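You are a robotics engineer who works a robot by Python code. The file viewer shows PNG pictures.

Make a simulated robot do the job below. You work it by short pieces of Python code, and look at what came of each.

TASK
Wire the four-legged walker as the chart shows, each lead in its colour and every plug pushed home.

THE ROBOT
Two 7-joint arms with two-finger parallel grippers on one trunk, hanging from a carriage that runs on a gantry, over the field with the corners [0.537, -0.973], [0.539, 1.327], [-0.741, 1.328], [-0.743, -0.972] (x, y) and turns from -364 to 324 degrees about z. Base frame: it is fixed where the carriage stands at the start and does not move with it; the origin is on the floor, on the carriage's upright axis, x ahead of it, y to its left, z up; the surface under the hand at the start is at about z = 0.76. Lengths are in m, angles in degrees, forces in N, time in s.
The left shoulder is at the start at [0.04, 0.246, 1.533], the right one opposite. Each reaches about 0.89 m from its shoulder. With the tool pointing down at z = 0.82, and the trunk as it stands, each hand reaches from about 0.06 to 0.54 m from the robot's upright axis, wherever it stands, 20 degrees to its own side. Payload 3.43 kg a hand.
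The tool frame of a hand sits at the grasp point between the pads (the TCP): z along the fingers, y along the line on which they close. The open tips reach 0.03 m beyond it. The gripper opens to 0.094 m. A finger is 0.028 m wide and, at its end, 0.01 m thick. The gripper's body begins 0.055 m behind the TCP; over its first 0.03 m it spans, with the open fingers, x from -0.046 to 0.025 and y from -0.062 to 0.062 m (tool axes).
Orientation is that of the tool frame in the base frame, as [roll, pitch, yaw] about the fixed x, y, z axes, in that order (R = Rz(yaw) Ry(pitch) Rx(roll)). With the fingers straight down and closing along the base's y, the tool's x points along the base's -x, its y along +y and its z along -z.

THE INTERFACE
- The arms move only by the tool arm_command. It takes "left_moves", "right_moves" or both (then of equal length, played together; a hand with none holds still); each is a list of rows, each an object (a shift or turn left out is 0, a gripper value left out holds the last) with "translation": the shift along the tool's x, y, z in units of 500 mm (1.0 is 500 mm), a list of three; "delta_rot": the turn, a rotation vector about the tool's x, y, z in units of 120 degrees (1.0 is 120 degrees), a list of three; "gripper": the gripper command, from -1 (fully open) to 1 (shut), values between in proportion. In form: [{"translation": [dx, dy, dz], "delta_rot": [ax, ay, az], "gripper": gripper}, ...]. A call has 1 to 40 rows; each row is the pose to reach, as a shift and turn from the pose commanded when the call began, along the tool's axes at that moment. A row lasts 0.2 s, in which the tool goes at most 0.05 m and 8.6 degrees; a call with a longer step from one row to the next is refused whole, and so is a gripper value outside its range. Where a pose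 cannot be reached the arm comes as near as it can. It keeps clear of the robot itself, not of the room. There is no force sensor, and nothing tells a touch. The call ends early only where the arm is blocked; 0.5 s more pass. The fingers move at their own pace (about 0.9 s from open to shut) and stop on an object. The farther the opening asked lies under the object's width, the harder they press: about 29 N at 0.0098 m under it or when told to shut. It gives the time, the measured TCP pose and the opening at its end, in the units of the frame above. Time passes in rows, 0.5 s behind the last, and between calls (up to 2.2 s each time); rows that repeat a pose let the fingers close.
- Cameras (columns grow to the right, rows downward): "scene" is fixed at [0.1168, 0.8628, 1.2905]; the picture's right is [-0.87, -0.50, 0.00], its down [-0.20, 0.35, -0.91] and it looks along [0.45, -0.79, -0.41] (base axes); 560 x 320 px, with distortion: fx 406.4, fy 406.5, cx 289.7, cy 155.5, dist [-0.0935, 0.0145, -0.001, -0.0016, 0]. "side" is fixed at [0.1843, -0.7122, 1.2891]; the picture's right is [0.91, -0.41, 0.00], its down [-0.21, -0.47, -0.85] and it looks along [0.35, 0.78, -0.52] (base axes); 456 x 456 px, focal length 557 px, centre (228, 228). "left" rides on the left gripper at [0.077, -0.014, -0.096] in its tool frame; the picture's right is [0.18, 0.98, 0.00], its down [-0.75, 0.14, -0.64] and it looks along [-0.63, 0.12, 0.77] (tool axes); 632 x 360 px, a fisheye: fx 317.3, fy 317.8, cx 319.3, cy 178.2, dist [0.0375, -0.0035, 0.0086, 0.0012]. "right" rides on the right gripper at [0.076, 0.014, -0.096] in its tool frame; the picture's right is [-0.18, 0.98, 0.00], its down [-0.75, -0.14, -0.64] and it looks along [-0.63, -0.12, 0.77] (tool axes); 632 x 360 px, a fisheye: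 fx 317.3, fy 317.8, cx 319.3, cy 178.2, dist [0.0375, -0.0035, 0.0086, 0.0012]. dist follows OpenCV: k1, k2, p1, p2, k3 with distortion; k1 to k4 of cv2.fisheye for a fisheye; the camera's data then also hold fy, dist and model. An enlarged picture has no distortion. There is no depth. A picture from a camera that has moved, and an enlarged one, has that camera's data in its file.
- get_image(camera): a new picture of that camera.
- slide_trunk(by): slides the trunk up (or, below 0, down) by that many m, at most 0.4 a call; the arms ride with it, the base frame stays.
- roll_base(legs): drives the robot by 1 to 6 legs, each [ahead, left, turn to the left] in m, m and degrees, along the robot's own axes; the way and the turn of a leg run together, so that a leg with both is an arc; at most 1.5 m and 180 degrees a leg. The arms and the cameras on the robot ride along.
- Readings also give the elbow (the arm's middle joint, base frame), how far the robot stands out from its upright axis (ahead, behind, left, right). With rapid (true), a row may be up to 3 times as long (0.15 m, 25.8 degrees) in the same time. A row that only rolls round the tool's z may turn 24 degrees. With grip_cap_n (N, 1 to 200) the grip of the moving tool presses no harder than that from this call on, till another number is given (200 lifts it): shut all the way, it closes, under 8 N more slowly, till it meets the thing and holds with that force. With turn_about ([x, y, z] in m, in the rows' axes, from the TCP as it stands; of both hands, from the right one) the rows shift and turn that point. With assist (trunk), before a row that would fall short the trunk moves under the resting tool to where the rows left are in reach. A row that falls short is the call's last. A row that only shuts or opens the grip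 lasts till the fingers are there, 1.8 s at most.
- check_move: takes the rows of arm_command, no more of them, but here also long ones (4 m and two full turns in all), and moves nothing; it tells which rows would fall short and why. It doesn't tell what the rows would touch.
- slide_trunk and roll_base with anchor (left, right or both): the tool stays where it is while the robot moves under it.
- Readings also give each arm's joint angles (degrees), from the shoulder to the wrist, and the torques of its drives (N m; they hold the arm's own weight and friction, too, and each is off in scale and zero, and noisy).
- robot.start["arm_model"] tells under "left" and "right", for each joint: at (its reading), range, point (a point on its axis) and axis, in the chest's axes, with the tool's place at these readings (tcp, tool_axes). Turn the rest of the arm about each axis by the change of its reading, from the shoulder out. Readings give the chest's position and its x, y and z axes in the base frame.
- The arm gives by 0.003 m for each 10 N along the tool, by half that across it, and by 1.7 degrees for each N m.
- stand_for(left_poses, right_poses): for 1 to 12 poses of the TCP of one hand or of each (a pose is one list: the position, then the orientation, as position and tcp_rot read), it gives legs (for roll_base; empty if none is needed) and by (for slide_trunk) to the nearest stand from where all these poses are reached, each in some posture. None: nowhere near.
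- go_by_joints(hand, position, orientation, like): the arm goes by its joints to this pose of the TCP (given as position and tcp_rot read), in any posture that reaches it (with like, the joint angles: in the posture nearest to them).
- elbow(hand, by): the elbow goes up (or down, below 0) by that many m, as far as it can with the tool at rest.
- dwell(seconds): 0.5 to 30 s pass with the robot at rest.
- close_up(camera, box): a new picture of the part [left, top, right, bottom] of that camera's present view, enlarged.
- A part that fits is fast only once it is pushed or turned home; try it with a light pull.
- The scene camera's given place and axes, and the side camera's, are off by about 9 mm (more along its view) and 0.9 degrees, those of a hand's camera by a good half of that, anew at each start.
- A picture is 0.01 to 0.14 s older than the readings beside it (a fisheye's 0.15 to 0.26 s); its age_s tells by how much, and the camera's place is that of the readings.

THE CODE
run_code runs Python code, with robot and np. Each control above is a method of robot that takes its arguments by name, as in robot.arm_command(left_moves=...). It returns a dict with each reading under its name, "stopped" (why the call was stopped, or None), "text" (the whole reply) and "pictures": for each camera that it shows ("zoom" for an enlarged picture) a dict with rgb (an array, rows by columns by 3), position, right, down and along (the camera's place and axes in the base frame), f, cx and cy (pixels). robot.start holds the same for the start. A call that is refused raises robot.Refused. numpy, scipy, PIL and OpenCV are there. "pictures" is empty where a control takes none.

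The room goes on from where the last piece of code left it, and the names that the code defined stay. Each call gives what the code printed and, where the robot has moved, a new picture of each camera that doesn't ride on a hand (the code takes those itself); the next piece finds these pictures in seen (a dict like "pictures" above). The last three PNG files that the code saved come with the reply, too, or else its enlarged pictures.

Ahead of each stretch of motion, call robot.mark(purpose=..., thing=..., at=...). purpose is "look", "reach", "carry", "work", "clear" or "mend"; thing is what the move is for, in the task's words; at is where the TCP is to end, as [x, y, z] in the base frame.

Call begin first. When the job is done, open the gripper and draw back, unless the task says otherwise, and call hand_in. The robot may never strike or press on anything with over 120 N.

Request:
begin()

```text
The code runs in /workdir/runs/start0.
t: 0.0
left_position: [0.5892, 0.2006, 1.1186]
left_tcp_rot: [-179.9, 0.0, -180.0]
left_opening: 0.0941
left_joint angles: [29.2, -2.4, -3.6, 74.5, -1.4, -103.8, 5.7]
left_joint torques: [19.22, -1.37, 0.58, 8.52, -0.15, 0.14, -0.05]
left_elbow: [0.2325, 0.2303, 1.2532]
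right_position: [0.5521, -0.3261, 1.0946]
right_tcp_rot: [-179.9, 0.0, -180.0]
right_opening: 0.0943
right_joint angles: [22.4, 3.5, 8.1, 80.6, 0.4, -103.2, -9.2]
right_joint torques: [17.43, 1.93, 0.59, 8.57, 0.02, 0.0, 0.03]
right_elbow: [0.196, -0.2698, 1.233]
trunk travel left (down, up): [-0.766, 0.015]
robot x, y, heading: [0.0014, 0.0007, -0.2]
stands out: [0.635, 0.094, 0.306, 0.389]
chest position: [-0.0008, -0.0007, 1.5341]
chest axes: [[1.0, 0.0, 0.0], [0.0, 1.0, 0.0], [0.0, 0.0, 1.0]]
at 0 s; pictures: scene, side
```

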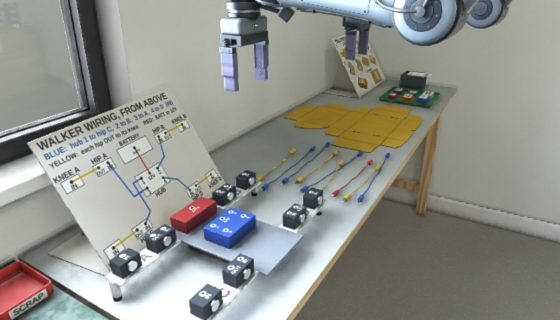

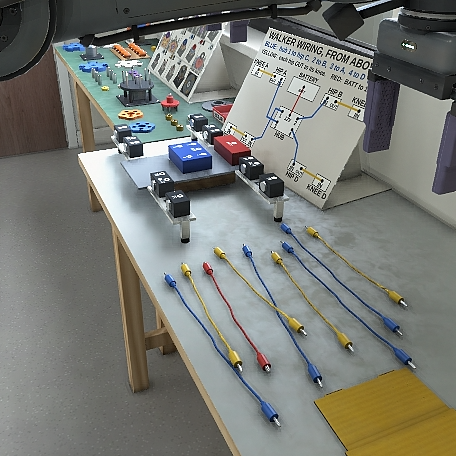

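```python
from PIL import Image
import json
print(robot.start.keys())
print(json.dumps(robot.start['arm_model'], default=str)[:3000])
def save(p,name):
    Image.fromarray(np.asarray(p['rgb']).astype(np.uint8)).save(name)
for c in ['left','right']:
    r=robot.get_image(camera=c)
    p=r['pictures'][c]
    print({k:v for k,v in p.items() if k!='rgb'})
    save(p,c+'.png')
r=robot.close_up(camera='scene',box=[20,80,240,280])
print(r['text'])
p=r['pictures']['zoom']; print({k:v for k,v in p.items() if k!='rgb'}, p['rgb'].shape)
save(p,'z.png')
```

```text
dict_keys(['stopped', 'text', 't', 'left_position', 'left_tcp_rot', 'left_opening', 'left_joint angles', 'left_joint torques', 'left_elbow', 'right_position', 'right_tcp_rot', 'right_opening', 'right_joint angles', 'right_joint torques', 'right_elbow', 'trunk travel left (down, up)', 'robot x, y, heading', 'stands out', 'chest position', 'chest axes', 'pictures', 'arm_model'])
{"left": {"at": [29.19, -2.42, -3.64, 74.48, -1.39, -103.76, 5.71], "range": [[-66.0, 170.0], [-23.0, 147.0], [-147.0, 147.0], [2.0, 144.0], [-84.0, 84.0], [-115.0, 115.0], [-172.0, 172.0]], "point": [[0.04, 0.1732, 0.0], [0.04, 0.2462, 0.0], [0.0895, 0.2419, -0.0886], [0.2323, 0.2299, -0.2802], [0.5138, 0.2087, -0.2433], [0.5894, 0.2011, -0.2247], [0.5894, 0.2011, -0.2797]], "axis": [[0.0, -1.0, 0.0], [0.873, 0.0, 0.4877], [-0.4872, 0.0422, 0.8723], [-0.0759, -0.9971, 0.0058], [-0.2367, 0.0236, 0.9713], [-0.0994, -0.9951, 0.0], [-0.0001, 0.0, 1.0]], "slides": [false, false, false, false, false, false, false], "tcp": [0.5894, 0.2011, -0.4147], "tool_axes": [[-1.0, -0.0001, -0.0001], [-0.0001, 1.0, 0.0], [0.0001, 0.0, -1.0]]}, "right": {"at": [22.43, 3.48, 8.12, 80.55, 0.41, -103.23, -9.23], "range": [[-66.0, 170.0], [-23.0, 147.0], [-147.0, 147.0],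 [2.0, 144.0], [-84.0, 84.0], [-115.0, 115.0], [-172.0, 172.0]], "point": [[0.04, -0.1732, 0.0], [0.04, -0.2462, 0.0], [0.0787, -0.2524, -0.0938], [0.1976, -0.2712, -0.3005], [0.4769, -0.3145, -0.2661], [0.552, -0.3267, -0.2482], [0.552, -0.3267, -0.3032]], "axis": [[0.0, -1.0, 0.0], [-0.9243, 0.0, -0.3816], [0.3809, -0.0607, -0.9226], [-0.1534, -0.9882, 0.0017], [0.2261, -0.0367, -0.9734], [-0.1603, -0.9871, 0.0], [0.0002, -0.0001, -1.0]], "slides": [false, false, false, false, false, false, false], "tcp": [0.552, -0.3267, -0.4382], "tool_axes": [[-1.0, -0.0001, -0.0002], [-0.0001, 1.0, -0.0001], [0.0002, -0.0001, -1.0]]}}
{'position': array([0.5117, 0.1878, 1.2152]), 'right': array([-1.827e-01,  9.832e-01, -1.000e-04]), 'down': array([0.753 , 0.1399, 0.643 ]), 'along': array([ 0.6323,  0.1173, -0.7658]), 'f': 317.3, 'cx': 319.3, 'cy': 178.2, 'fy': 317.8, 'dist': array([ 0.0375, -0.0035,  0.0086,  0.0012]), 'model': 'fisheye', 'age_s': 0.197}
{'position': array([ 0.4756, -0.3129,  1.191 ]), 'right': array([ 1.829e-01,  9.831e-01, -7.000e-04]), 'down': array([ 0.7543, -0.1399,  0.6414]), 'along': array([ 0.6306, -0.1178, -0.7672]), 'f': 317.3, 'cx': 319.3, 'cy': 178.2, 'fy': 317.8, 'dist': array([ 0.0375, -0.0035,  0.0086,  0.0012]), 'model': 'fisheye', 'age_s': 0.221}
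1.52 times; it has an f, cx and cy of its own
{'position': array([0.1168, 0.8628, 1.2905]), 'right': array([-0.8688, -0.4952,  0.    ]), 'down': array([-0.2022,  0.3548, -0.9128]), 'along': array([ 0.452 , -0.793 , -0.4084]), 'f': 616.8, 'cx': 470.1, 'cy': 119.2, 'age_s': 0.04} (318, 560, 3)
at 0 s; pictures: left.png, right.png, z.png
```

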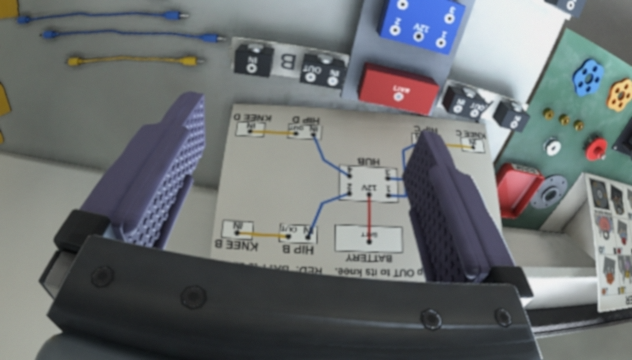

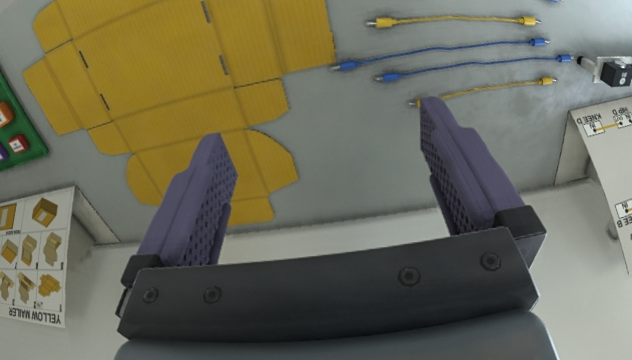

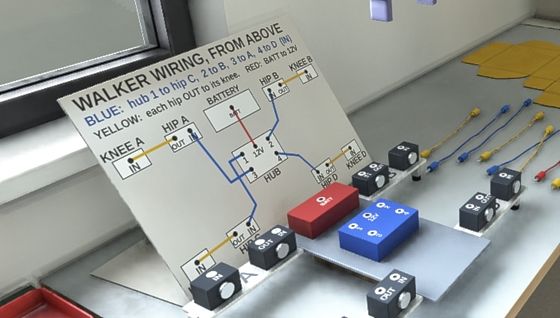

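```python
Z={}
def zoom(cam,box,name):
    r=robot.close_up(camera=cam,box=box)
    p=r['pictures']['zoom']; Z[name]=p; save(p,name+'.png'); print(name,r['text'],p['rgb'].shape,p['f'],p['cx'],p['cy'])
    return p
zoom('scene',[25,88,185,180],'a')
zoom('scene',[95,165,335,320],'b')
zoom('side',[105,100,305,260],'c')
```

```text
a 3.29 times; it has an f, cx and cy of its own (318, 560, 3) 1338.4 906.6 232.0
b 1.97 times; it has an f, cx and cy of its own (318, 560, 3) 801.6 433.3 -18.9
c 2.28 times; it has an f, cx and cy of its own (456, 456, 3) 1269.3 280.4 337.4
at 0 s; pictures: a.png, b.png, c.png
```

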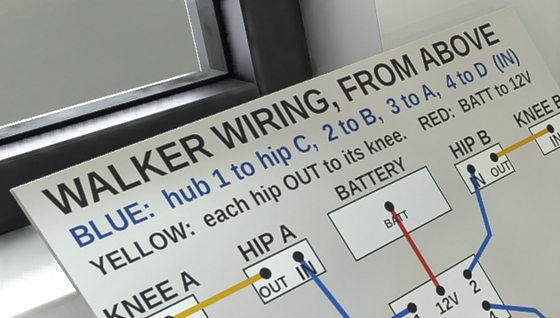

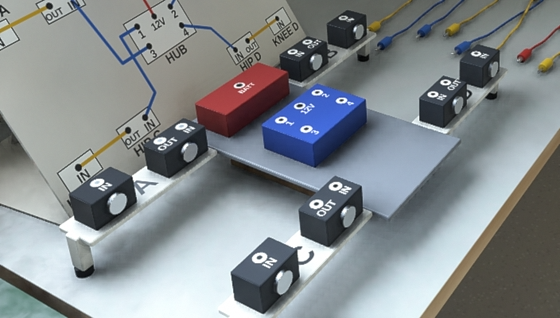

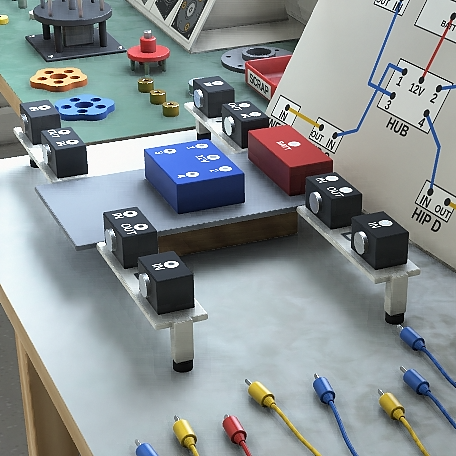

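```python
zoom('left',[215,0,535,180],'d')
zoom('side',[150,210,430,440],'e')
zoom('left',[210,90,510,290],'f')
```

```text
d 1.57 times; it has an f, cx and cy of its own (632, 632, 3) 499.3 187.9 497.2
e 1.63 times; it has an f, cx and cy of its own (456, 456, 3) 906.7 127.0 84.7
f 1.85 times; it has an f, cx and cy of its own (632, 632, 3) 587.7 218.0 288.8
at 0 s; pictures: d.png, e.png, f.png
```

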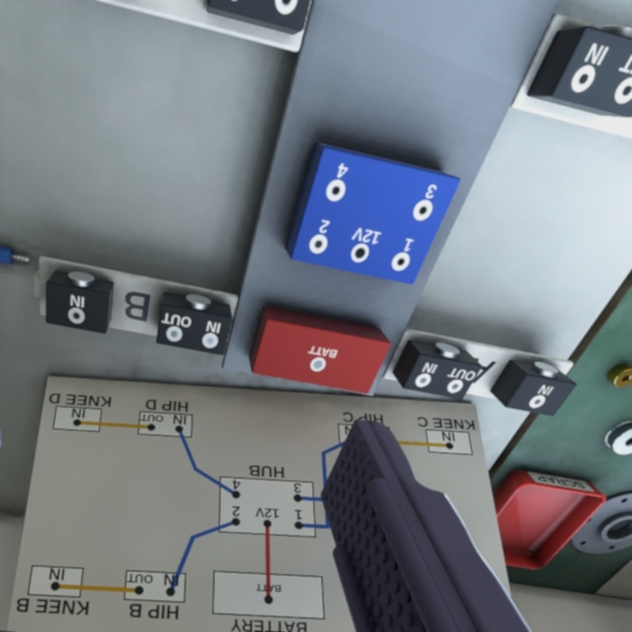

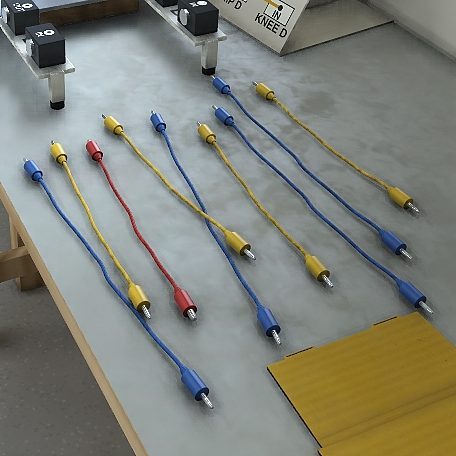

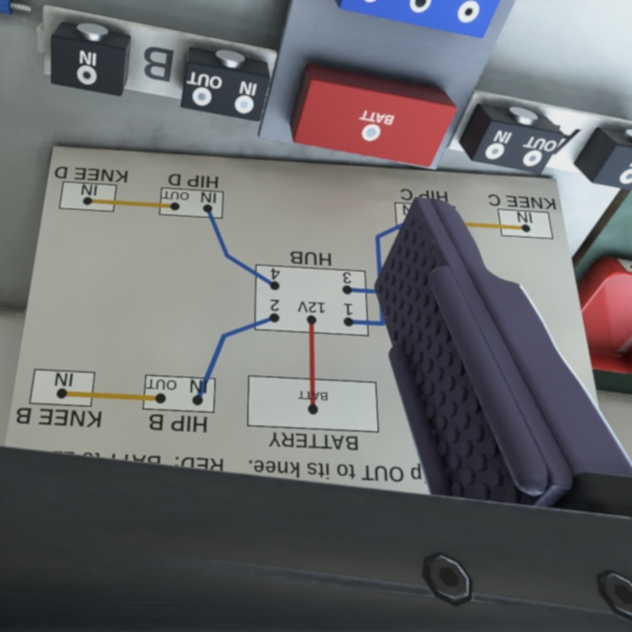

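```python
zoom('scene',[200,15,300,100],'g')
zoom('side',[346,40,456,200],'h')
zoom('side',[225,325,315,435],'i')
```

```text
g 3.66 times; it has an f, cx and cy of its own (318, 560, 3) 1487.1 427.1 521.3
h 2.85 times; it has an f, cx and cy of its own (456, 456, 3) 1586.7 -193.8 535.8
i 4.15 times; it has an f, cx and cy of its own (456, 456, 3) 2307.9 53.9 -402.1
at 0 s; pictures: g.png, h.png, i.png
```

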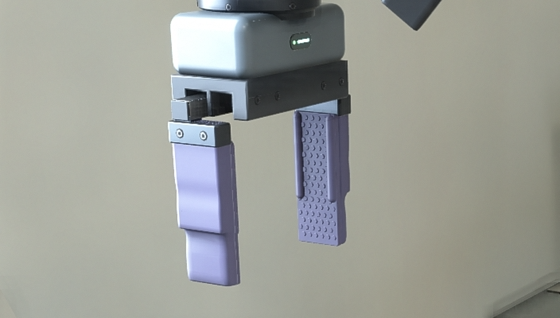

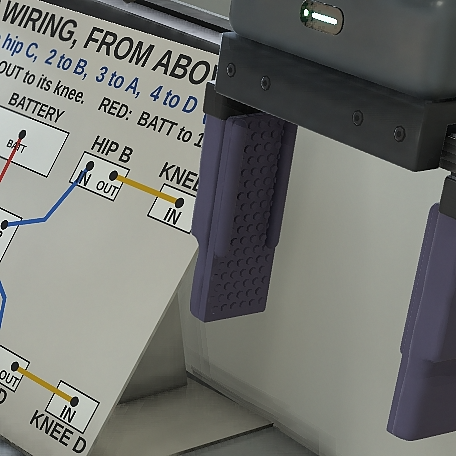

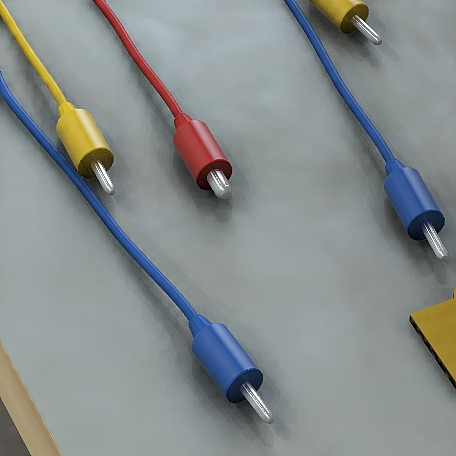

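```python
zoom('left',[150,0,240,80],'j')
zoom('right',[320,0,440,120],'k')
zoom('right',[490,0,620,110],'l')
```

```text
j 5.12 times; it has an f, cx and cy of its own (632, 632, 3) 1624.1 1057.8 1135.4
k 4.27 times; it has an f, cx and cy of its own (632, 632, 3) 1356.3 15.0 882.7
l 2.22 times; it has an f, cx and cy of its own (632, 632, 3) 704.8 -421.8 711.7
at 0 s; pictures: j.png, k.png, l.png
```

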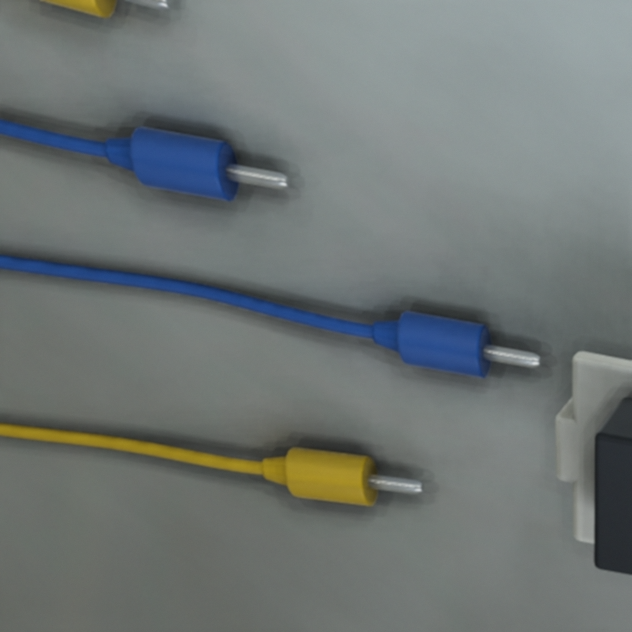

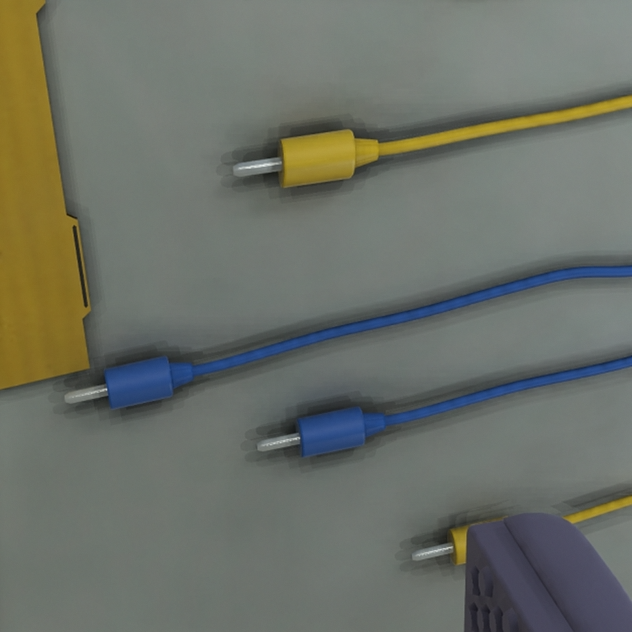

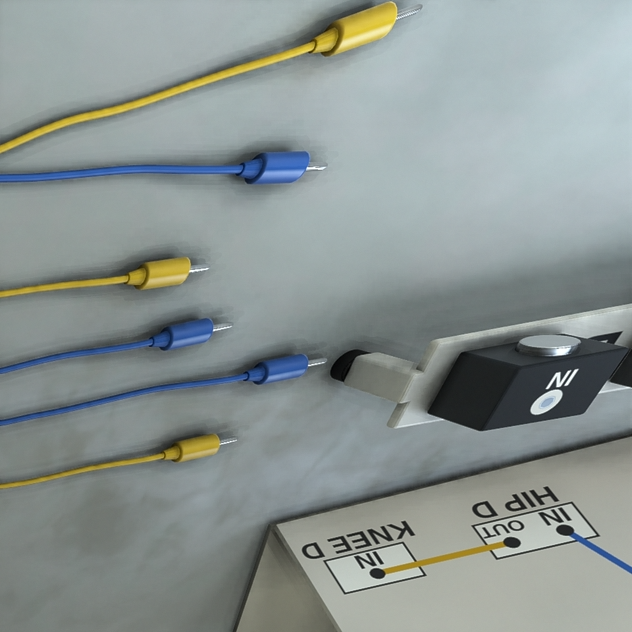

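```python
import cv2
from scipy.spatial.transform import Rotation as Rot
from scipy.optimize import least_squares
np.set_printoptions(precision=4,suppress=True,linewidth=160)
def camR(p):
    M=np.array([p['right'],p['down'],p['along']],float).T
    U,S,Vt=np.linalg.svd(M); return U@Vt
def ray(p,uv):
    d=np.array([(uv[0]-p['cx'])/p['f'],(uv[1]-p['cy'])/p.get('fy',p['f']),1.0])
    if p.get('model')=='fisheye':
        K=np.array([[p['f'],0,p['cx']],[0,p['fy'],p['cy']],[0,0,1]])
        q=cv2.fisheye.undistortPoints(np.array([[uv]],float),K,np.array(p['dist'],float))[0,0]; d=np.array([q[0],q[1],1])
    elif 'dist' in p:
        K=np.array([[p['f'],0,p['cx']],[0,p['fy'],p['cy']],[0,0,1]])
        q=cv2.undistortPoints(np.array([[uv]],float),K,np.array(p['dist'],float))[0,0]; d=np.array([q[0],q[1],1])
    d=camR(p)@d
    return np.array(p['position'],float),d/np.linalg.norm(d)
def proj(p,X):
    X=np.atleast_2d(X); q=(X-np.array(p['position']))@camR(p)
    if p.get('model')=='fisheye':
        r=np.hypot(q[:,0],q[:,1]); th=np.arctan2(r,q[:,2]); k=p['dist']
        td=th*(1+k[0]*th**2+k[1]*th**4+k[2]*th**6+k[3]*th**8)
        o=np.c_[p['cx']+p['f']*td*q[:,0]/r,p['cy']+p['fy']*td*q[:,1]/r]
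    elif 'dist' in p:
        K=np.array([[p['f'],0,p['cx']],[0,p['fy'],p['cy']],[0,0,1]])
        o=cv2.projectPoints(q,np.zeros(3),np.zeros(3),K,np.array(p['dist'],float))[0][:,0]
    else:
        o=np.c_[p['cx']+p['f']*q[:,0]/q[:,2],p['cy']+p['f']*q[:,1]/q[:,2]]
    return o[0] if len(o)==1 else o
def tri(obs):
    A=np.zeros((3,3));b=np.zeros(3);rs=[ray(p,uv) for p,uv in obs]
    for o,d in rs:
        M=np.eye(3)-np.outer(d,d);A+=M;b+=M@o
    X=np.linalg.solve(A,b)
    return X,np.array([np.linalg.norm(np.cross(X-o,d)) for o,d in rs])
def onz(p,uv,z):
    o,d=ray(p,uv); return o+d*(z-o[2])/d[2]
b,c,d,e=Z['b'],Z['c'],Z['d'],Z['e']
O={'BATT':[(b,(241,86)),(c,(293,144)),(d,(318,365))],
'H1':[(b,(282,120)),(c,(202,144)),(d,(401,261))],
'H2':[(b,(319,93)),(c,(225,169)),(d,(318,244))],
'H3':[(b,(307,129)),(c,(168,151)),(d,(423,209))],
'H4':[(b,(343,101)),(c,(198,171)),(d,(335,190))],
'12V':[(b,(301,106)),(c,(213,157)),(d,(360,252))],
'BK':[(b,(344,17)),(c,(385,224)),(d,(76,315))],
'AK':[(b,(95,183)),(d,(537,402))],
'Ain':[(b,(180,128)),(d,(423,380))],
'Aout':[(b,(161,139)),(d,(455,386))],
'Cin':[(b,(337,186)),(d,(583,78))],
'Cout':[(b,(316,204)),(d,(625,90))],
'Bin':[(c,(335,182)),(d,(210,340))],
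'Bout':[(c,(345,191)),(d,(174,334))],
'DK':[(b,(474,49)),(c,(172,264))],
}
for k,v in O.items(): print(k,*tri(v))
```

```text
BATT [0.6665 0.3207 0.8252] [0.0075 0.0117 0.0081]
H1 [0.5825 0.3513 0.827 ] [0.0078 0.0103 0.0067]
H2 [0.5825 0.29   0.8251] [0.0081 0.0099 0.0058]
H3 [0.5493 0.3515 0.8265] [0.009  0.0113 0.0065]
H4 [0.5519 0.2894 0.8265] [0.0063 0.0073 0.0058]
12V [0.5823 0.3206 0.8258] [0.0083 0.0105 0.0063]
BK [0.6641 0.1263 0.8248] [0.0079 0.0102 0.0032]
AK [0.6616 0.5138 0.8405] [0.0024 0.0024]
Ain [0.6624 0.4124 0.8371] [0.0018 0.0018]
Aout [0.6606 0.4382 0.8408] [0.0022 0.0022]
Cin [0.4706 0.4115 0.8401] [0.0004 0.0004]
Cout [0.4714 0.4396 0.8401] [0.001 0.001]
Bin [0.6702 0.2379 0.8085] [0.004 0.004]
Bout [0.6668 0.2075 0.8137] [0.0057 0.0057]
DK [0.475  0.1228 0.8287] [0.0104 0.0104]
at 0 s; pictures: none, as the robot has not moved
```

```python
import time
def zq(cam,box):
    r=robot.close_up(camera=cam,box=[int(round(v)) for v in box])
    p=r['pictures']['zoom']; p['cam']=cam; return p
def mosaic(ims,name,cols=2,h=None):
    ims=[np.asarray(i['rgb'] if isinstance(i,dict) else i).astype(np.uint8) for i in ims]
    H=max(i.shape[0] for i in ims);W=max(i.shape[1] for i in ims)
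    rows=(len(ims)+cols-1)//cols
    M=np.zeros((rows*H,cols*W,3),np.uint8)
    for k,i in enumerate(ims):
        M[(k//cols)*H:(k//cols)*H+i.shape[0],(k%cols)*W:(k%cols)*W+i.shape[1]]=i
    Image.fromarray(M).save(name)
S1=[zq('scene',bx) for bx in ([105,222,198,275],[180,190,273,243],[175,250,268,303],[205,160,298,213],[260,180,353,233],[165,267,258,320])]
mosaic(S1,'m1.png')
S2=[zq('side',bx) for bx in ([105,115,181,191],[165,115,241,191],[215,130,291,206],[135,160,211,236])]
mosaic(S2,'m2.png')
S3=[zq('left',bx) for bx in ([235,20,345,110],[370,0,470,110],[440,70,540,150],[540,0,620,50])]
mosaic(S3,'m3.png')
print([round(p['f']) for p in S1+S2+S3])
```

```text
[2314, 2397, 2332, 2424, 2416, 2299, 3340, 3340, 3340, 3340, 1658, 1403, 1401, 1003]
at 0 s; pictures: m1.png, m2.png, m3.png
```

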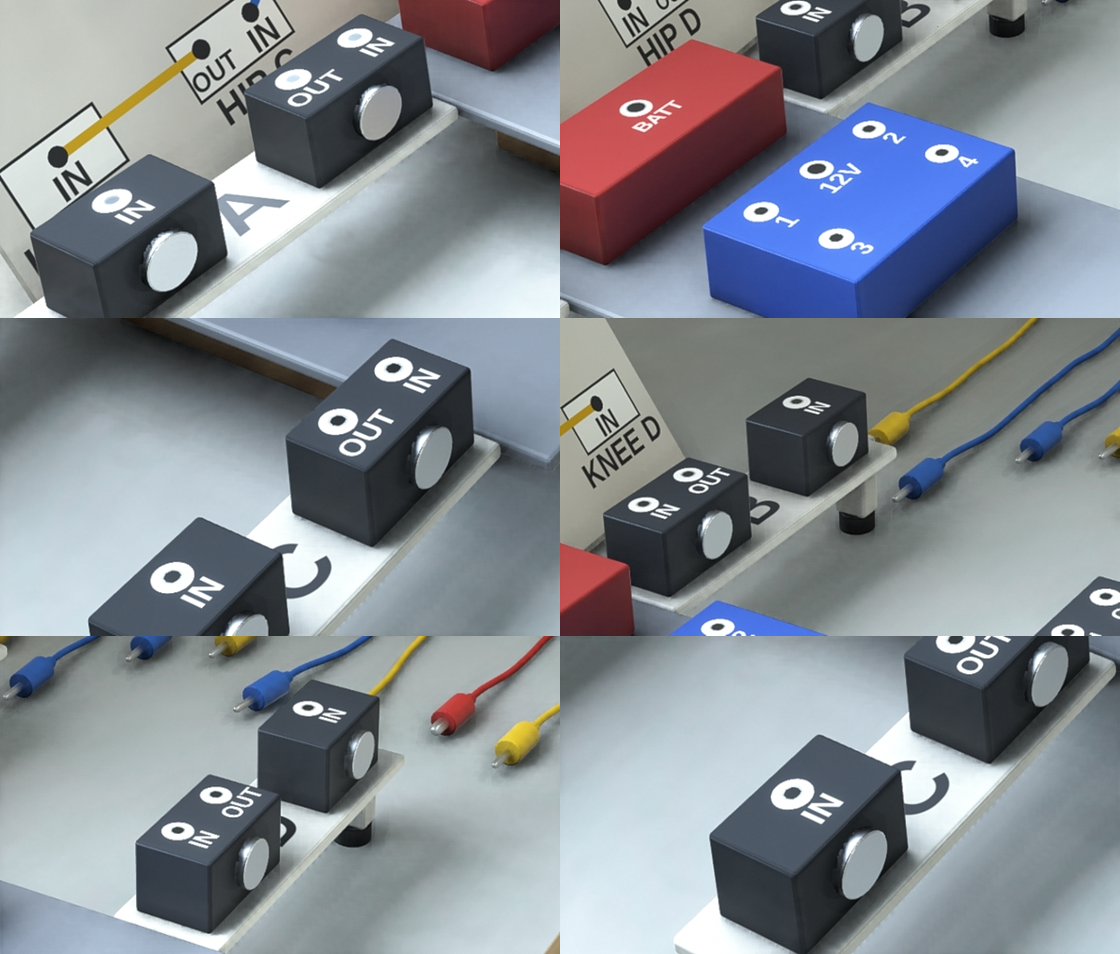

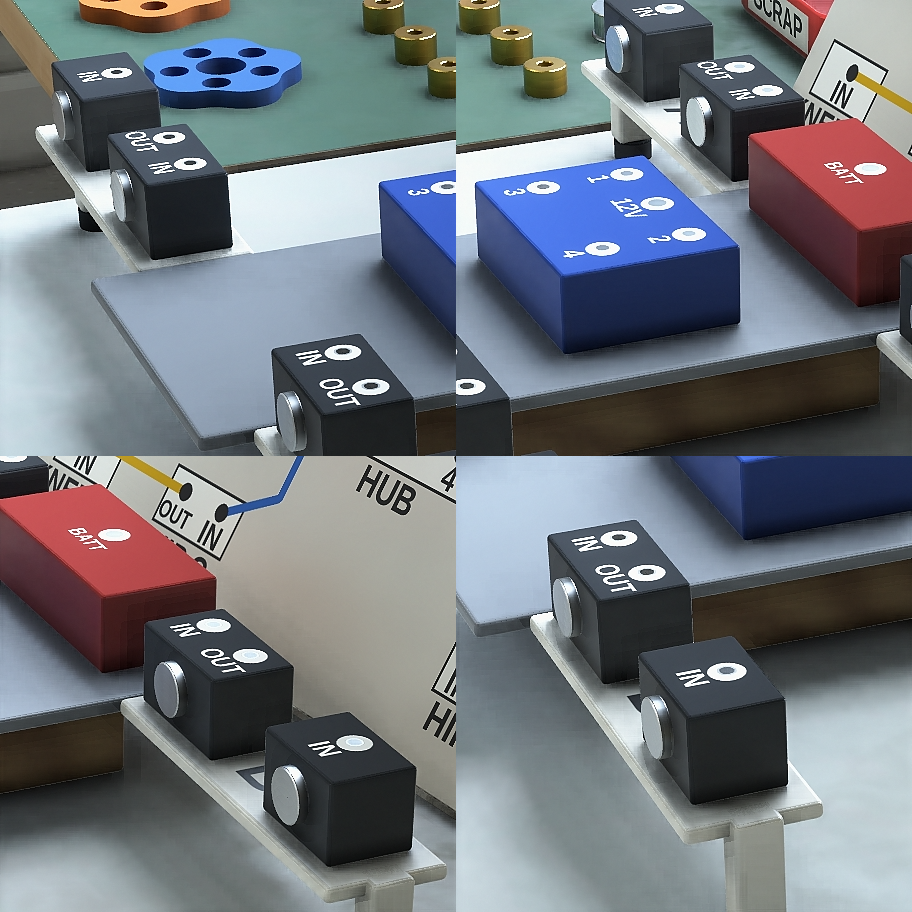

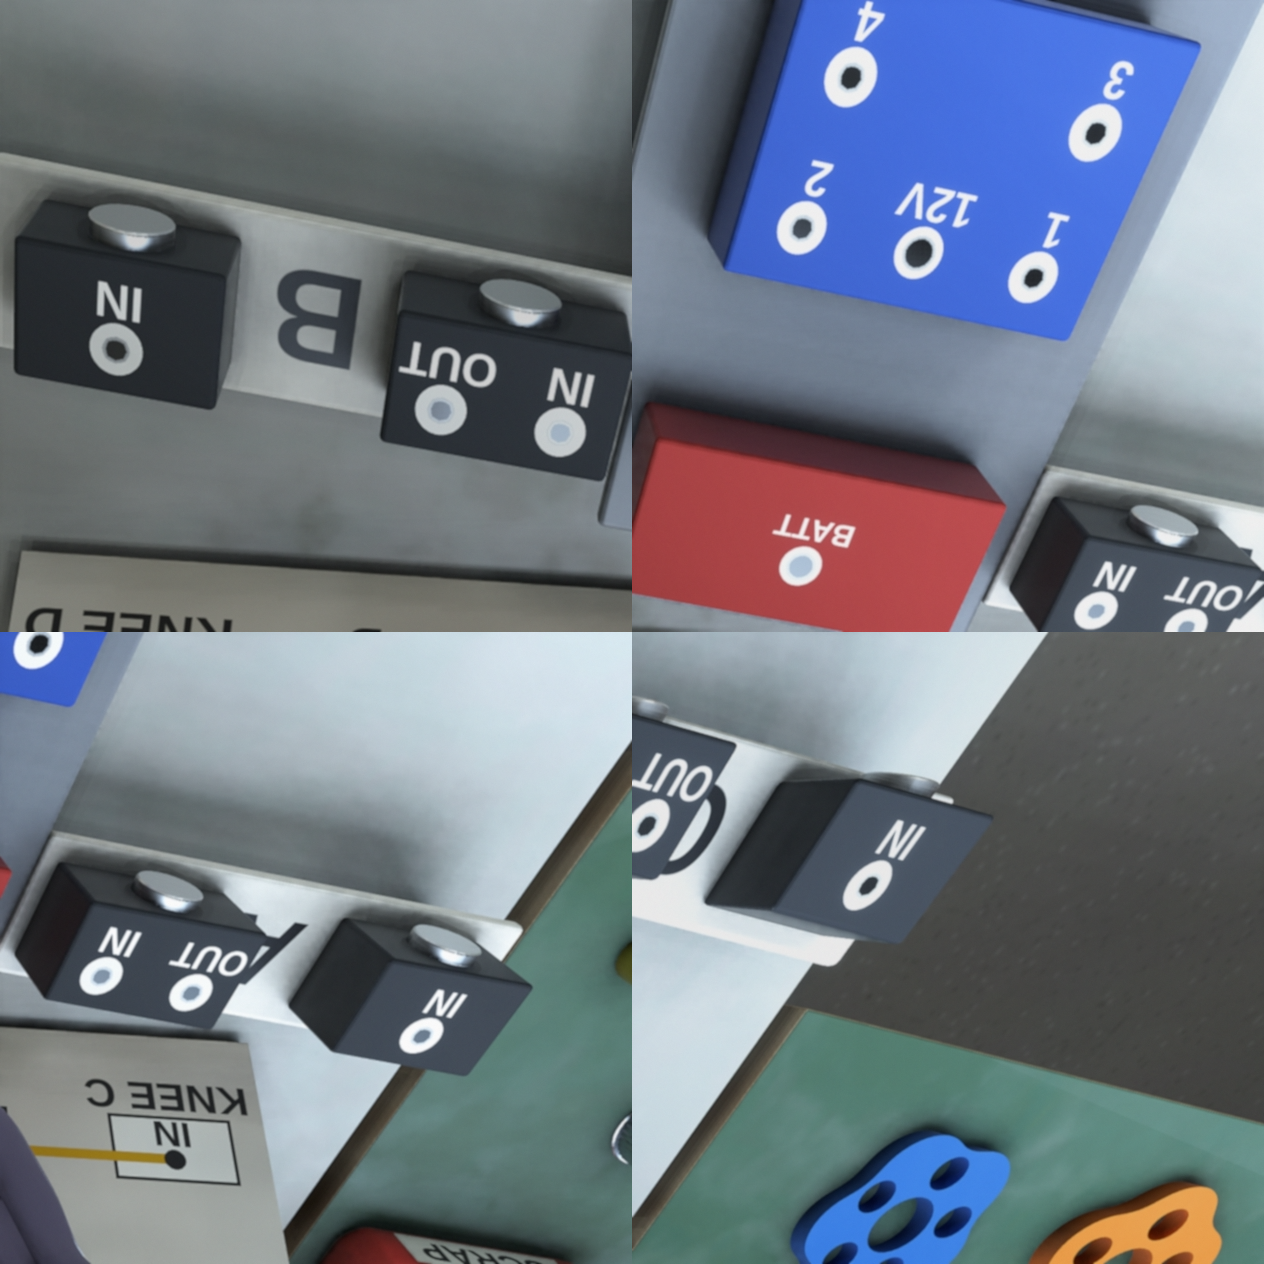

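```python
from scipy.ndimage import map_coordinates, gaussian_filter
def fit_ell(P):
    P=np.asarray(P,np.float32); keep=np.ones(len(P),bool)
    best=None
    rng=np.random.default_rng(0)
    def res(E,P):
        (cx,cy),(a,b),an=E; t=np.radians(an); c,s=np.cos(t),np.sin(t)
        q=(P-[cx,cy])@np.array([[c,-s],[s,c]]); r=np.hypot(q[:,0]/(a/2),q[:,1]/(b/2))
        return (r-1)*np.hypot(q[:,0],q[:,1])/np.maximum(r,1e-6)
    for it in range(150):
        idx=rng.choice(len(P),7,replace=False)
        try:E=cv2.fitEllipse(P[idx])
        except: continue
        if min(E[1])<2 or not np.isfinite(E[1]).all(): continue
        n=(np.abs(res(E,P))<0.6).sum()
        if best is None or n>best[0]: best=(n,E)
    E=best[1]
    for it in range(3):
        keep=np.abs(res(E,P))<0.7
        E=cv2.fitEllipse(P[keep])
    return E,keep.mean()
def ring(p,uv,rmax=36):
    g=np.asarray(p['rgb'],float).min(axis=2); g=gaussian_filter(g,0.6)
    uv=np.array(uv,float)
    for it in range(2):
        pts=[]
        rr=np.arange(0,rmax,0.25)
        for a in np.linspace(0,2*np.pi,72,endpoint=False):
            x=uv[0]+rr*np.cos(a);y=uv[1]+rr*np.sin(a)
            v=map_coordinates(g,[y,x],order=1,mode='nearest')
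            pts.append((x,y,v))
        allv=np.concatenate([v for _,_,v in pts]); hi=np.percentile(allv,90); lo=np.percentile(np.array([v[-20:] for _,_,v in pts]),30); th=(hi+lo)/2
        P=[]
        for x,y,v in pts:
            i0=np.argmax(v>lo+0.85*(hi-lo))
            j=np.nonzero(v[i0:]<th)[0]
            if len(j)==0 or j[0]==0: continue
            j=j[0]+i0; f=(v[j-1]-th)/(v[j-1]-v[j])
            P.append((x[j-1]+f*(x[j]-x[j-1]),y[j-1]+f*(y[j]-y[j-1])))
        E,q=fit_ell(P); uv=np.array(E[0])
    return uv,E,q
OBS=[]  # (name, picture, uv)
def addm(S,W,H,lst,rmax):
    for n,(u,v) in lst:
        k=(v//H)*2+(u//W); p=S[k]
        uv,E,q=ring(p,(u%W,v%H),rmax)
        print(n,p['cam'],uv.round(2),np.round(E[1],1),round(q,2))
        OBS.append((n,p,uv))
addm(S1,560,318,[('AK',(111,201)),('Aout',(293,79)),('Ain',(355,38)),('BATT',(636,107)),('H1',(761,211)),('12V',(816,169)),('H2',(869,129)),('H3',(835,238)),('H4',(941,153)),('Cin',(393,369)),('Cout',(339,421)),('CK',(172,577)),('Bin',(643,504)),('Bout',(688,474)),('BK',(796,402)),('DK',(308,708)),('Dout',(216,795)),('Din',(177,831))],30)
addm(S2,456,456,[('CK',(116,73)),('Cout',(168,137)),('Cin',(190,164)),('Din',(343,352)),('Dout',(371,386)),('H3',(543,187)),('H1',(626,174)),('12V',(657,203)),('H2',(688,234)),('H4',(602,248)),('BATT',(870,169)),('Ain',(767,91)),('Aout',(738,67)),('AK',(668,9)),('Bin',(212,625)),('Bout',(250,656)),('BK',(354,743)),('DK',(726,671))],26)
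addm(S3,632,632,[('BK',(116,349)),('Bout',(440,410)),('Bin',(560,432)),('H4',(851,77)),('H3',(1095,132)),('H2',(802,228)),('12V',(918,252)),('H1',(1033,277)),('BATT',(800,566)),('Ain',(101,975)),('Aout',(191,992)),('AK',(421,1035)),('CK',(868,885))],40)
S4=[zq('side',bx) for bx in ([155,250,231,326],[225,210,325,270],[215,310,315,400],[330,280,430,380])]
mosaic(S4,'m4.png')
S5=[zq('right',bx) for bx in ([320,0,440,120],[500,0,600,100])]+[zq('left',[150,0,240,80]),zq('left',[10,0,110,80])]
mosaic(S5,'m5.png')
S6=[zq('scene',bx) for bx in ([245,160,338,213],[300,160,393,213],[275,130,368,183],[320,135,413,188])]
mosaic(S6,'m6.png')
```

```text
AK scene [111.49 200.48] [21.8 41.9] 1.0
Aout scene [292.8   78.99] [19.3 37.5] 1.0
Ain scene [354.46  37.61] [18.4 35.9] 1.0
BATT scene [ 75.72 107.83] [16.8 33.9] 1.0
H1 scene [200.79 211.48] [19.4 35.8] 1.0
12V scene [256.24 169.24] [18.5 34.7] 1.0
H2 scene [308.66 129.22] [17.4 33.4] 1.0
H3 scene [275.96 238.21] [20.3 36.2] 1.0
H4 scene [381.45 153.09] [18.2 33.9] 1.0
Cin scene [393.19  50.86] [24.4 38.7] 1.0
Cout scene [337.56 103.28] [25.8 40.2] 1.0
CK scene [171.93 259.26] [30.1 44.9] 1.0
Bin scene [ 83.11 186.22] [14.7 31.1] 1.0
Bout scene [127.71 156.38] [14.  30.1] 1.0
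BK scene [236.26  83.76] [12.9 28.1] 1.0
DK scene [307.66  72.13] [15.1 30.3] 1.0
Dout scene [215.6  158.84] [17.  32.3] 1.0
Din scene [177.44 194.79] [18.  33.2] 1.0
CK side [116.23  72.5 ] [10.4 31.4] 1.0
Cout side [168.57 137.33] [11.8 32.1] 1.0
Cin side [189.68 163.41] [12.3 33. ] 1.0
Din side [342.43 352.  ] [15.3 36.6] 1.0
Dout side [370.4  386.54] [16.1 37.2] 1.0
H3 side [ 86.74 187.08] [12.9 33. ] 1.0
H1 side [170.35 173.78] [12.5 32.8] 1.0
12V side [200.79 203.18] [13.1 33.5] 1.0
H2 side [232.46 233.93] [13.3 34.2] 1.0
H4 side [146.01 248.34] [13.8 34.4] 1.0
BATT side [413.86 168.53] [12.2 32.3] 1.0
Ain side [311.12  90.14] [11.2 30.8] 1.0
Aout side [283.01  66.77] [10.7 29.9] 1.0
AK side [212.91   8.28] [ 9.9 29. ] 1.0
Bin side [213.12 168.93] [13.5 34.4] 1.0
Bout side [249.76 199.56] [14.2 34.9] 1.0
BK side [354.17 286.75] [15.8 36.8] 1.0
DK side [270.31 215.36] [18.  39.4] 1.0
BK left [115.65 348.84] [49.  56.7] 1.0
Bout left [440.44 409.42] [50.1 52. ] 1.0
Bin left [559.67 431.68] [49.3 51.5] 1.0
H4 left [218.22  76.55] [50.2 62.8] 1.0
H3 left [462.8  132.22] [46.9 63.3] 1.0
H2 left [169.34 227.32] [46.9 56. ] 1.0
12V left [286.16 252.33] [45.3 56.5] 1.0
H1 left [400.69 276.85] [43.7 56.9] 1.0
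BATT left [168.17 565.52] [37.5 44.7] 1.0
Ain left [100.78 343.41] [33.9 46.3] 1.0
Aout left [190.45 360.14] [32.8 46.7] 1.0
AK left [420.92 403.14] [30.1 48. ] 1.0
CK left [235.18 252.92] [33. 62.] 1.0
at 0 s; pictures: m4.png, m5.png, m6.png
```

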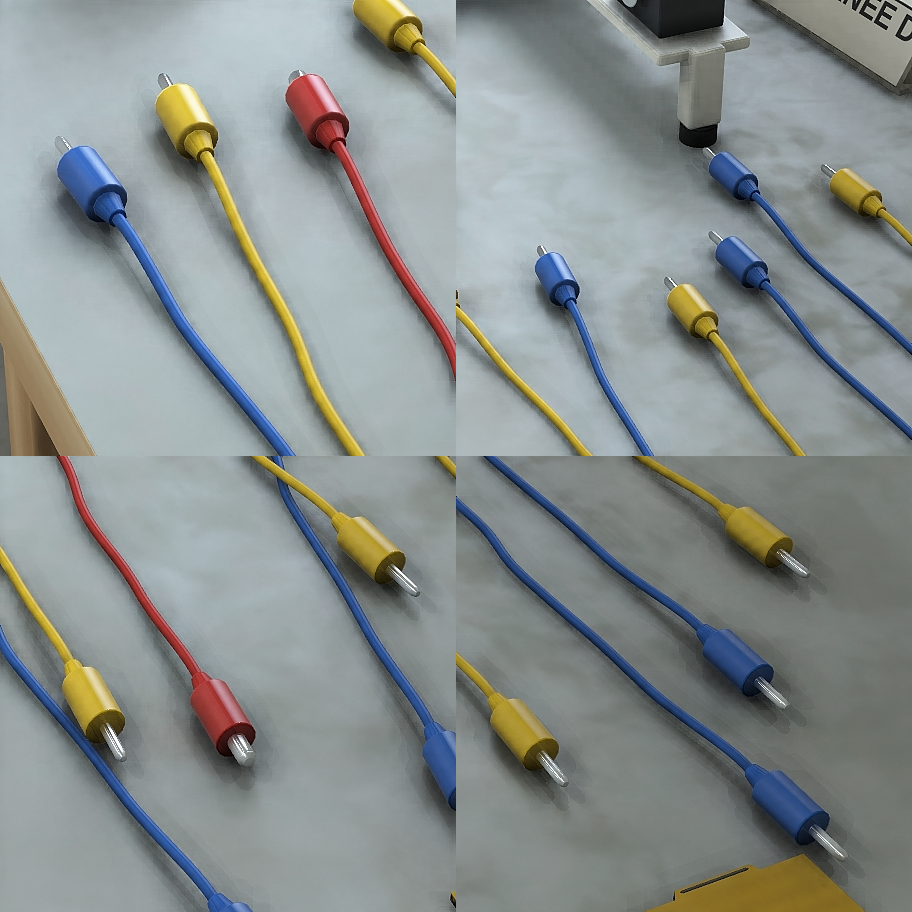

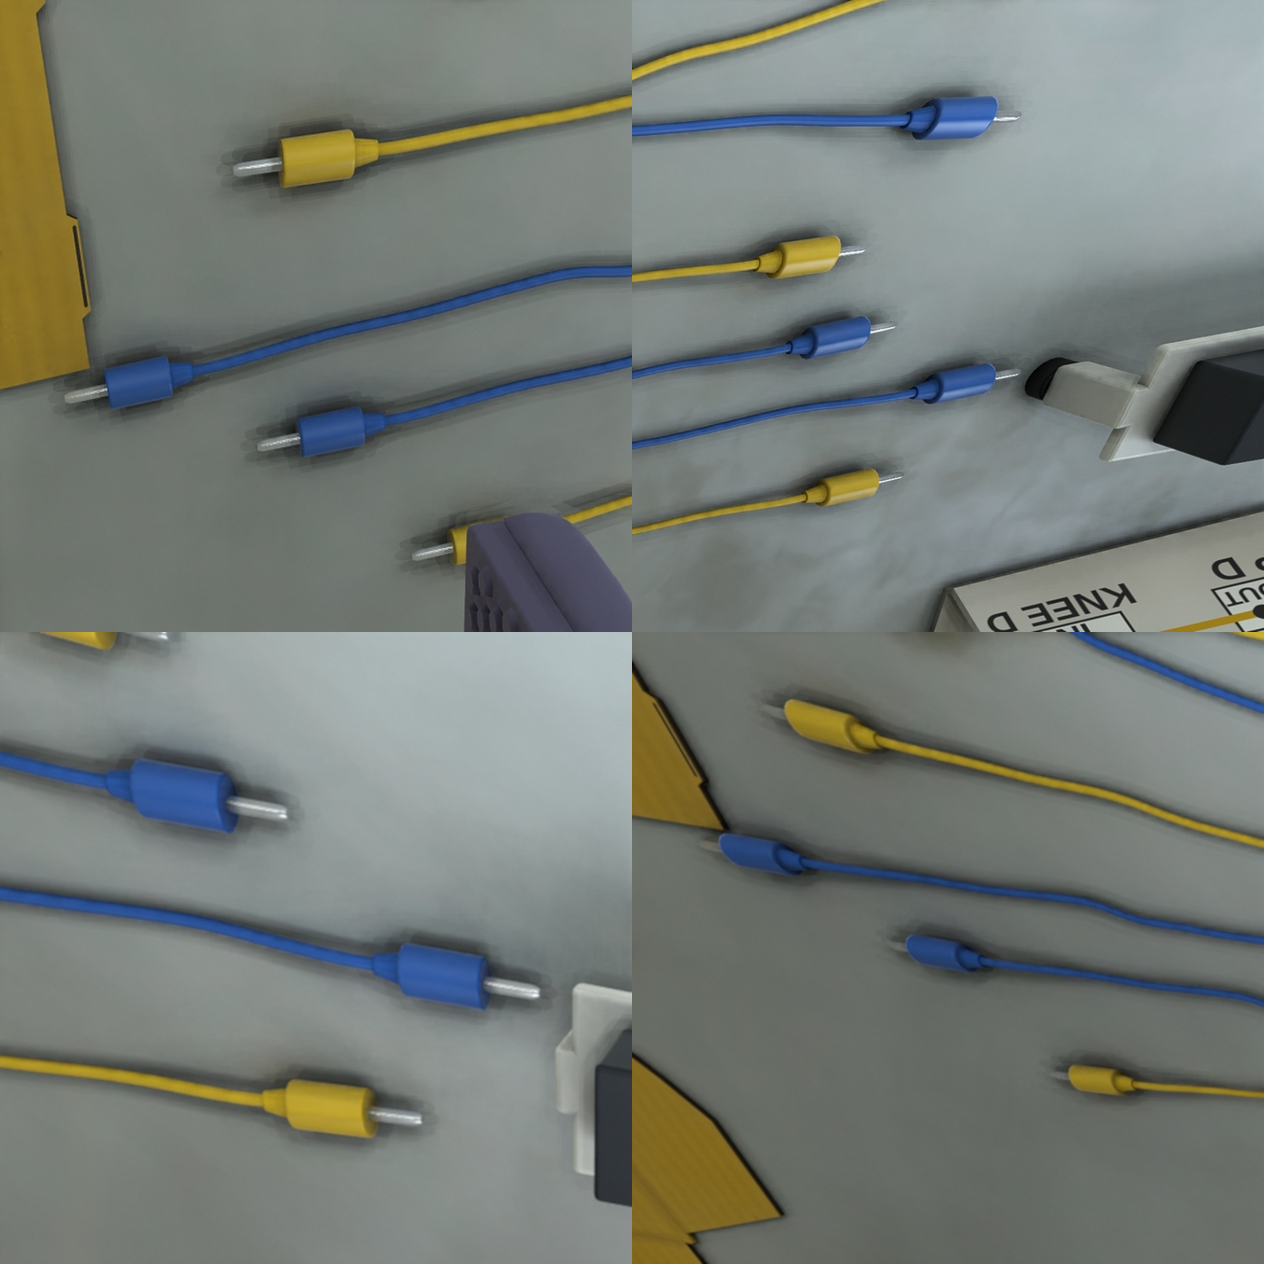

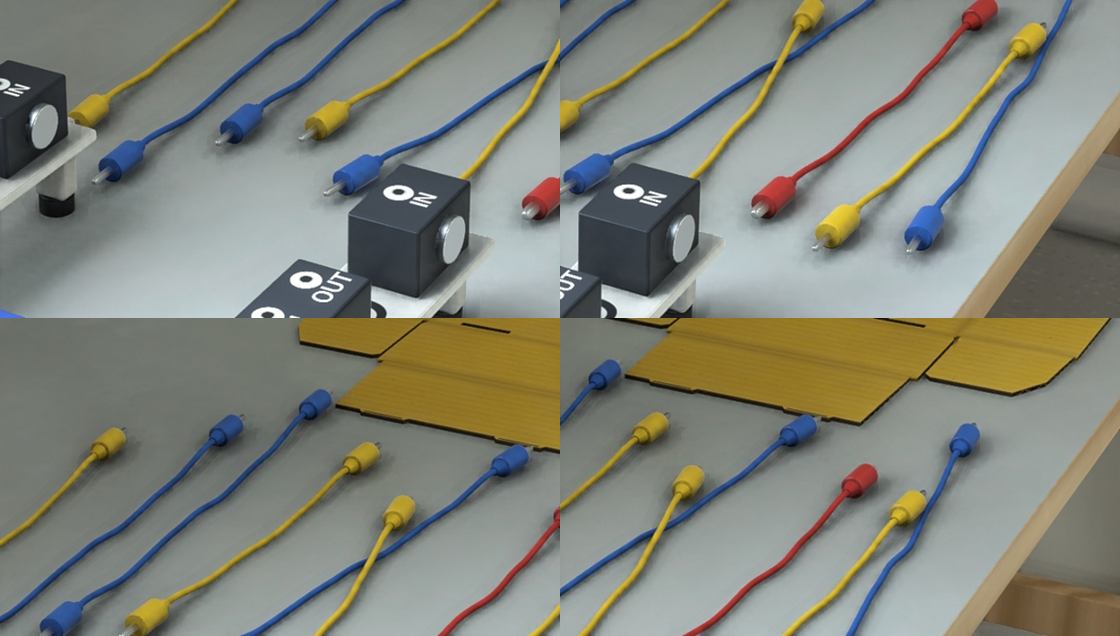

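```python
TIE=[]
def addt(S,W,H,lst):
    for n,(u,v) in lst:
        k=(v//H)*2+(u//W); TIE.append((n,S[k],np.array([u%W,v%H],float)))
addt(S4,456,456,[('b1N',(60,141)),('y1N',(164,77)),('rN',(296,74)),('b2N',(541,249)),('y3N',(669,281)),('b3N',(714,235)),('b4N',(708,152)),('y4N',(826,168)),('y3F',(564,781)),('b3F',(843,856)),('b4F',(785,705)),('y4F',(804,573))])
addt(S5,632,632,[('y3F',(238,170)),('b3F',(69,398)),('b4F',(262,446)),('y4F',(417,556)),('b2N',(1017,117)),('y3N',(860,251)),('b3N',(891,326)),('b4N',(1015,373)),('y4N',(899,476)),('b3N',(281,813)),('b4N',(534,992)),('y4N',(416,1119)),('y3F',(768,709)),('b3F',(706,846)),('b4F',(893,945)),('y4F',(1058,1074))])
addt(S6,560,318,[('b4N',(96,181)),('b3N',(219,142)),('y3N',(303,137)),('b2N',(328,192)),('rN',(757,212)),('y1N',(814,248)),('b1N',(910,250))])
CAMS=['scene','side','left','right']
CAL={c:np.zeros(6) for c in CAMS}   # rotvec, shift in the camera's own axes
def cal(p,c=None,C=None):
    c=c or p['cam']; e=(C or CAL)[c]; R=camR(p); q=dict(p)
    q['position']=np.array(p['position'])+R@e[3:]; R2=R@Rot.from_rotvec(e[:3]).as_matrix()
    q['right'],q['down'],q['along']=R2[:,0],R2[:,1],R2[:,2]; return q
SOCK=['BATT','12V','H1','H2','H3','H4']+[a+b for a in 'ABCD' for b in ('in','out','K')]
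def BA():
    allo=[(n,p,uv,0.35) for n,p,uv in OBS]+[(n,p,uv,1.5) for n,p,uv in TIE]
    names=sorted(set(o[0] for o in allo)); X0={n:tri([(cal(p),uv) for m,p,uv,_ in allo if m==n])[0] for n in names}
    x0=np.concatenate([CAL[c] for c in CAMS]+[X0[n] for n in names]+[[0.83,0.766]])
    def f(x):
        C={c:x[6*i:6*i+6] for i,c in enumerate(CAMS)}; X={n:x[24+3*i:27+3*i] for i,n in enumerate(names)}
        r=[(proj(cal(p,C=C),X[n])-uv)/s for n,p,uv,s in allo]
        for c in CAMS:
            k=1 if c in('scene','side') else 0.55
            r.append(C[c][:3]/np.radians(0.55*k)); r.append(C[c][3:]/(np.array([.005,.005,.008])*k))
        for n in names:
            if n in SOCK:
                if n not in SOCK[:6]: r.append([(X[n][2]-x[-2])/0.0002])
            else: r.append([(X[n][2]-x[-1])/0.0005])
        return np.concatenate(r)
    s=least_squares(f,x0,x_scale=0.001); x=s.x
    for i,c in enumerate(CAMS): CAL[c]=x[6*i:6*i+6]; print(c,np.degrees(CAL[c][:3]).round(2),(CAL[c][3:]*1000).round(1))
    cov=np.linalg.inv(s.jac.T@s.jac)
    print('cost',2*s.cost,len(s.fun),'planes',x[-2:],'sd',np.sqrt(np.diag(cov))[[24,25,26,-2,-1]])
    return {n:x[24+3*i:27+3*i] for i,n in enumerate(names)}
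PT=BA()
for n in PT: print(n,PT[n])
```

```text
scene [ 0.07 -0.    0.2 ] [ 4.2 -1.7 -4.4]
side [ 0.79  0.16 -0.33] [ 1.5 -4.1  2.3]
left [ 0.46 -0.33 -0.33] [ 0.2 -0.4  8.6]
right [ 0.04 -0.05  0.23] [-1.  -0.1 -4.4]
cost 25.844650058455976 216 planes [0.8372 0.7688] sd [0.0024 0.0025 0.0029 0.0029 0.0031]
12V [0.5829 0.3178 0.8372]
AK [0.6628 0.5067 0.8372]
Ain [0.6627 0.4053 0.8372]
Aout [0.6627 0.4331 0.8372]
BATT [0.6655 0.3177 0.8372]
BK [0.6623 0.1287 0.8372]
Bin [0.6624 0.2302 0.8372]
Bout [0.6624 0.2023 0.8372]
CK [0.4738 0.5069 0.8372]
Cin [0.4736 0.4056 0.8372]
Cout [0.4736 0.4334 0.8372]
DK [0.4733 0.1292 0.8371]
Din [0.4734 0.2306 0.8372]
Dout [0.4734 0.2028 0.8372]
H1 [0.583  0.3477 0.8372]
H2 [0.5829 0.288  0.8372]
H3 [0.5511 0.3477 0.8372]
H4 [0.5511 0.2881 0.8372]
b1N [0.4002 0.0064 0.7688]
b2N [0.5548 0.0345 0.7689]
b3F [ 0.6296 -0.3254  0.7689]
b3N [0.621  0.0171 0.7686]
b4F [ 0.6566 -0.2669  0.7686]
b4N [0.6501 0.0755 0.7686]
rN [0.4701 0.0097 0.7692]
y1N [0.4365 0.0243 0.7687]
y3F [ 0.5744 -0.2677  0.7689]
y3N [ 0.5895 -0.0057  0.7689]
y4F [ 0.705  -0.2174  0.7685]
y4N [0.6878 0.0442 0.7687]
at 0 s; pictures: none, as the robot has not moved
```

```python
ST=robot.start
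def Rof(rpy): return Rot.from_euler('xyz',rpy,degrees=True).as_matrix()
def pose(h,s=None):
    s=s or ST; return np.array(s[h+'_position'],float),Rof(s[h+'_tcp_rot'])
def box_at(cam,X,hw,base=None):
    p=base or robot.get_image(camera=cam)['pictures'][cam]; p['cam']=cam
    u=proj(cal(p),X); H,W=p['rgb'].shape[:2]
    hh=hw*H/W if cam=='scene' else hw
    return [max(0,u[0]-hw),max(0,u[1]-hh),min(W,u[0]+hw),min(H,u[1]+hh)]
def draw(p,lines,col=(0,255,0),im=None):
    im=np.ascontiguousarray(np.asarray(p['rgb']).astype(np.uint8)).copy() if im is None else im
    for L in lines:
        q=np.atleast_2d(proj(cal(p),np.array(L)))
        if len(q)==1: cv2.circle(im,tuple(int(v) for v in np.round(q[0]*16)),40,col,1,cv2.LINE_AA,4)
        else: cv2.polylines(im,[np.round(q*16).astype(np.int32)],False,col,1,cv2.LINE_AA,4)
    return im
def flines(h,s=None):
    s=s or ST; P,R=pose(h,s); g=s[h+'_opening']/2; L=[]
    for sg in (1,-1):
        for y in (g,g+0.01):
            L.append([P+R@[x,sg*y,z] for x,z in ((-.014,-.03),(-.014,.03),(.014,.03),(.014,-.03))])
    return L
ims=[];FZ=[]
for cam,h,sg,hw in (('scene','left',1,47),('scene','right',1,47),('side','right',1,38),('side','right',-1,38)):
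    P,R=pose(h); X=P+R@[0,sg*0.05*(cam=='side'),0.0]
    p=zq(cam,box_at(cam,X,hw)); FZ.append(p); ims.append(draw(p,flines(h)))
mosaic(ims,'m1.png')
ims=[]
for cam in ('left','right'):
    for sg in (1,-1):
        P,R=pose(cam); X=P+R@[0,sg*0.05,0.015]
        p=zq(cam,box_at(cam,X,55)); FZ.append(p); ims.append(draw(p,flines(cam)))
mosaic(ims,'m2.png')
```

```text
at 0 s; pictures: m1.png, m2.png
```

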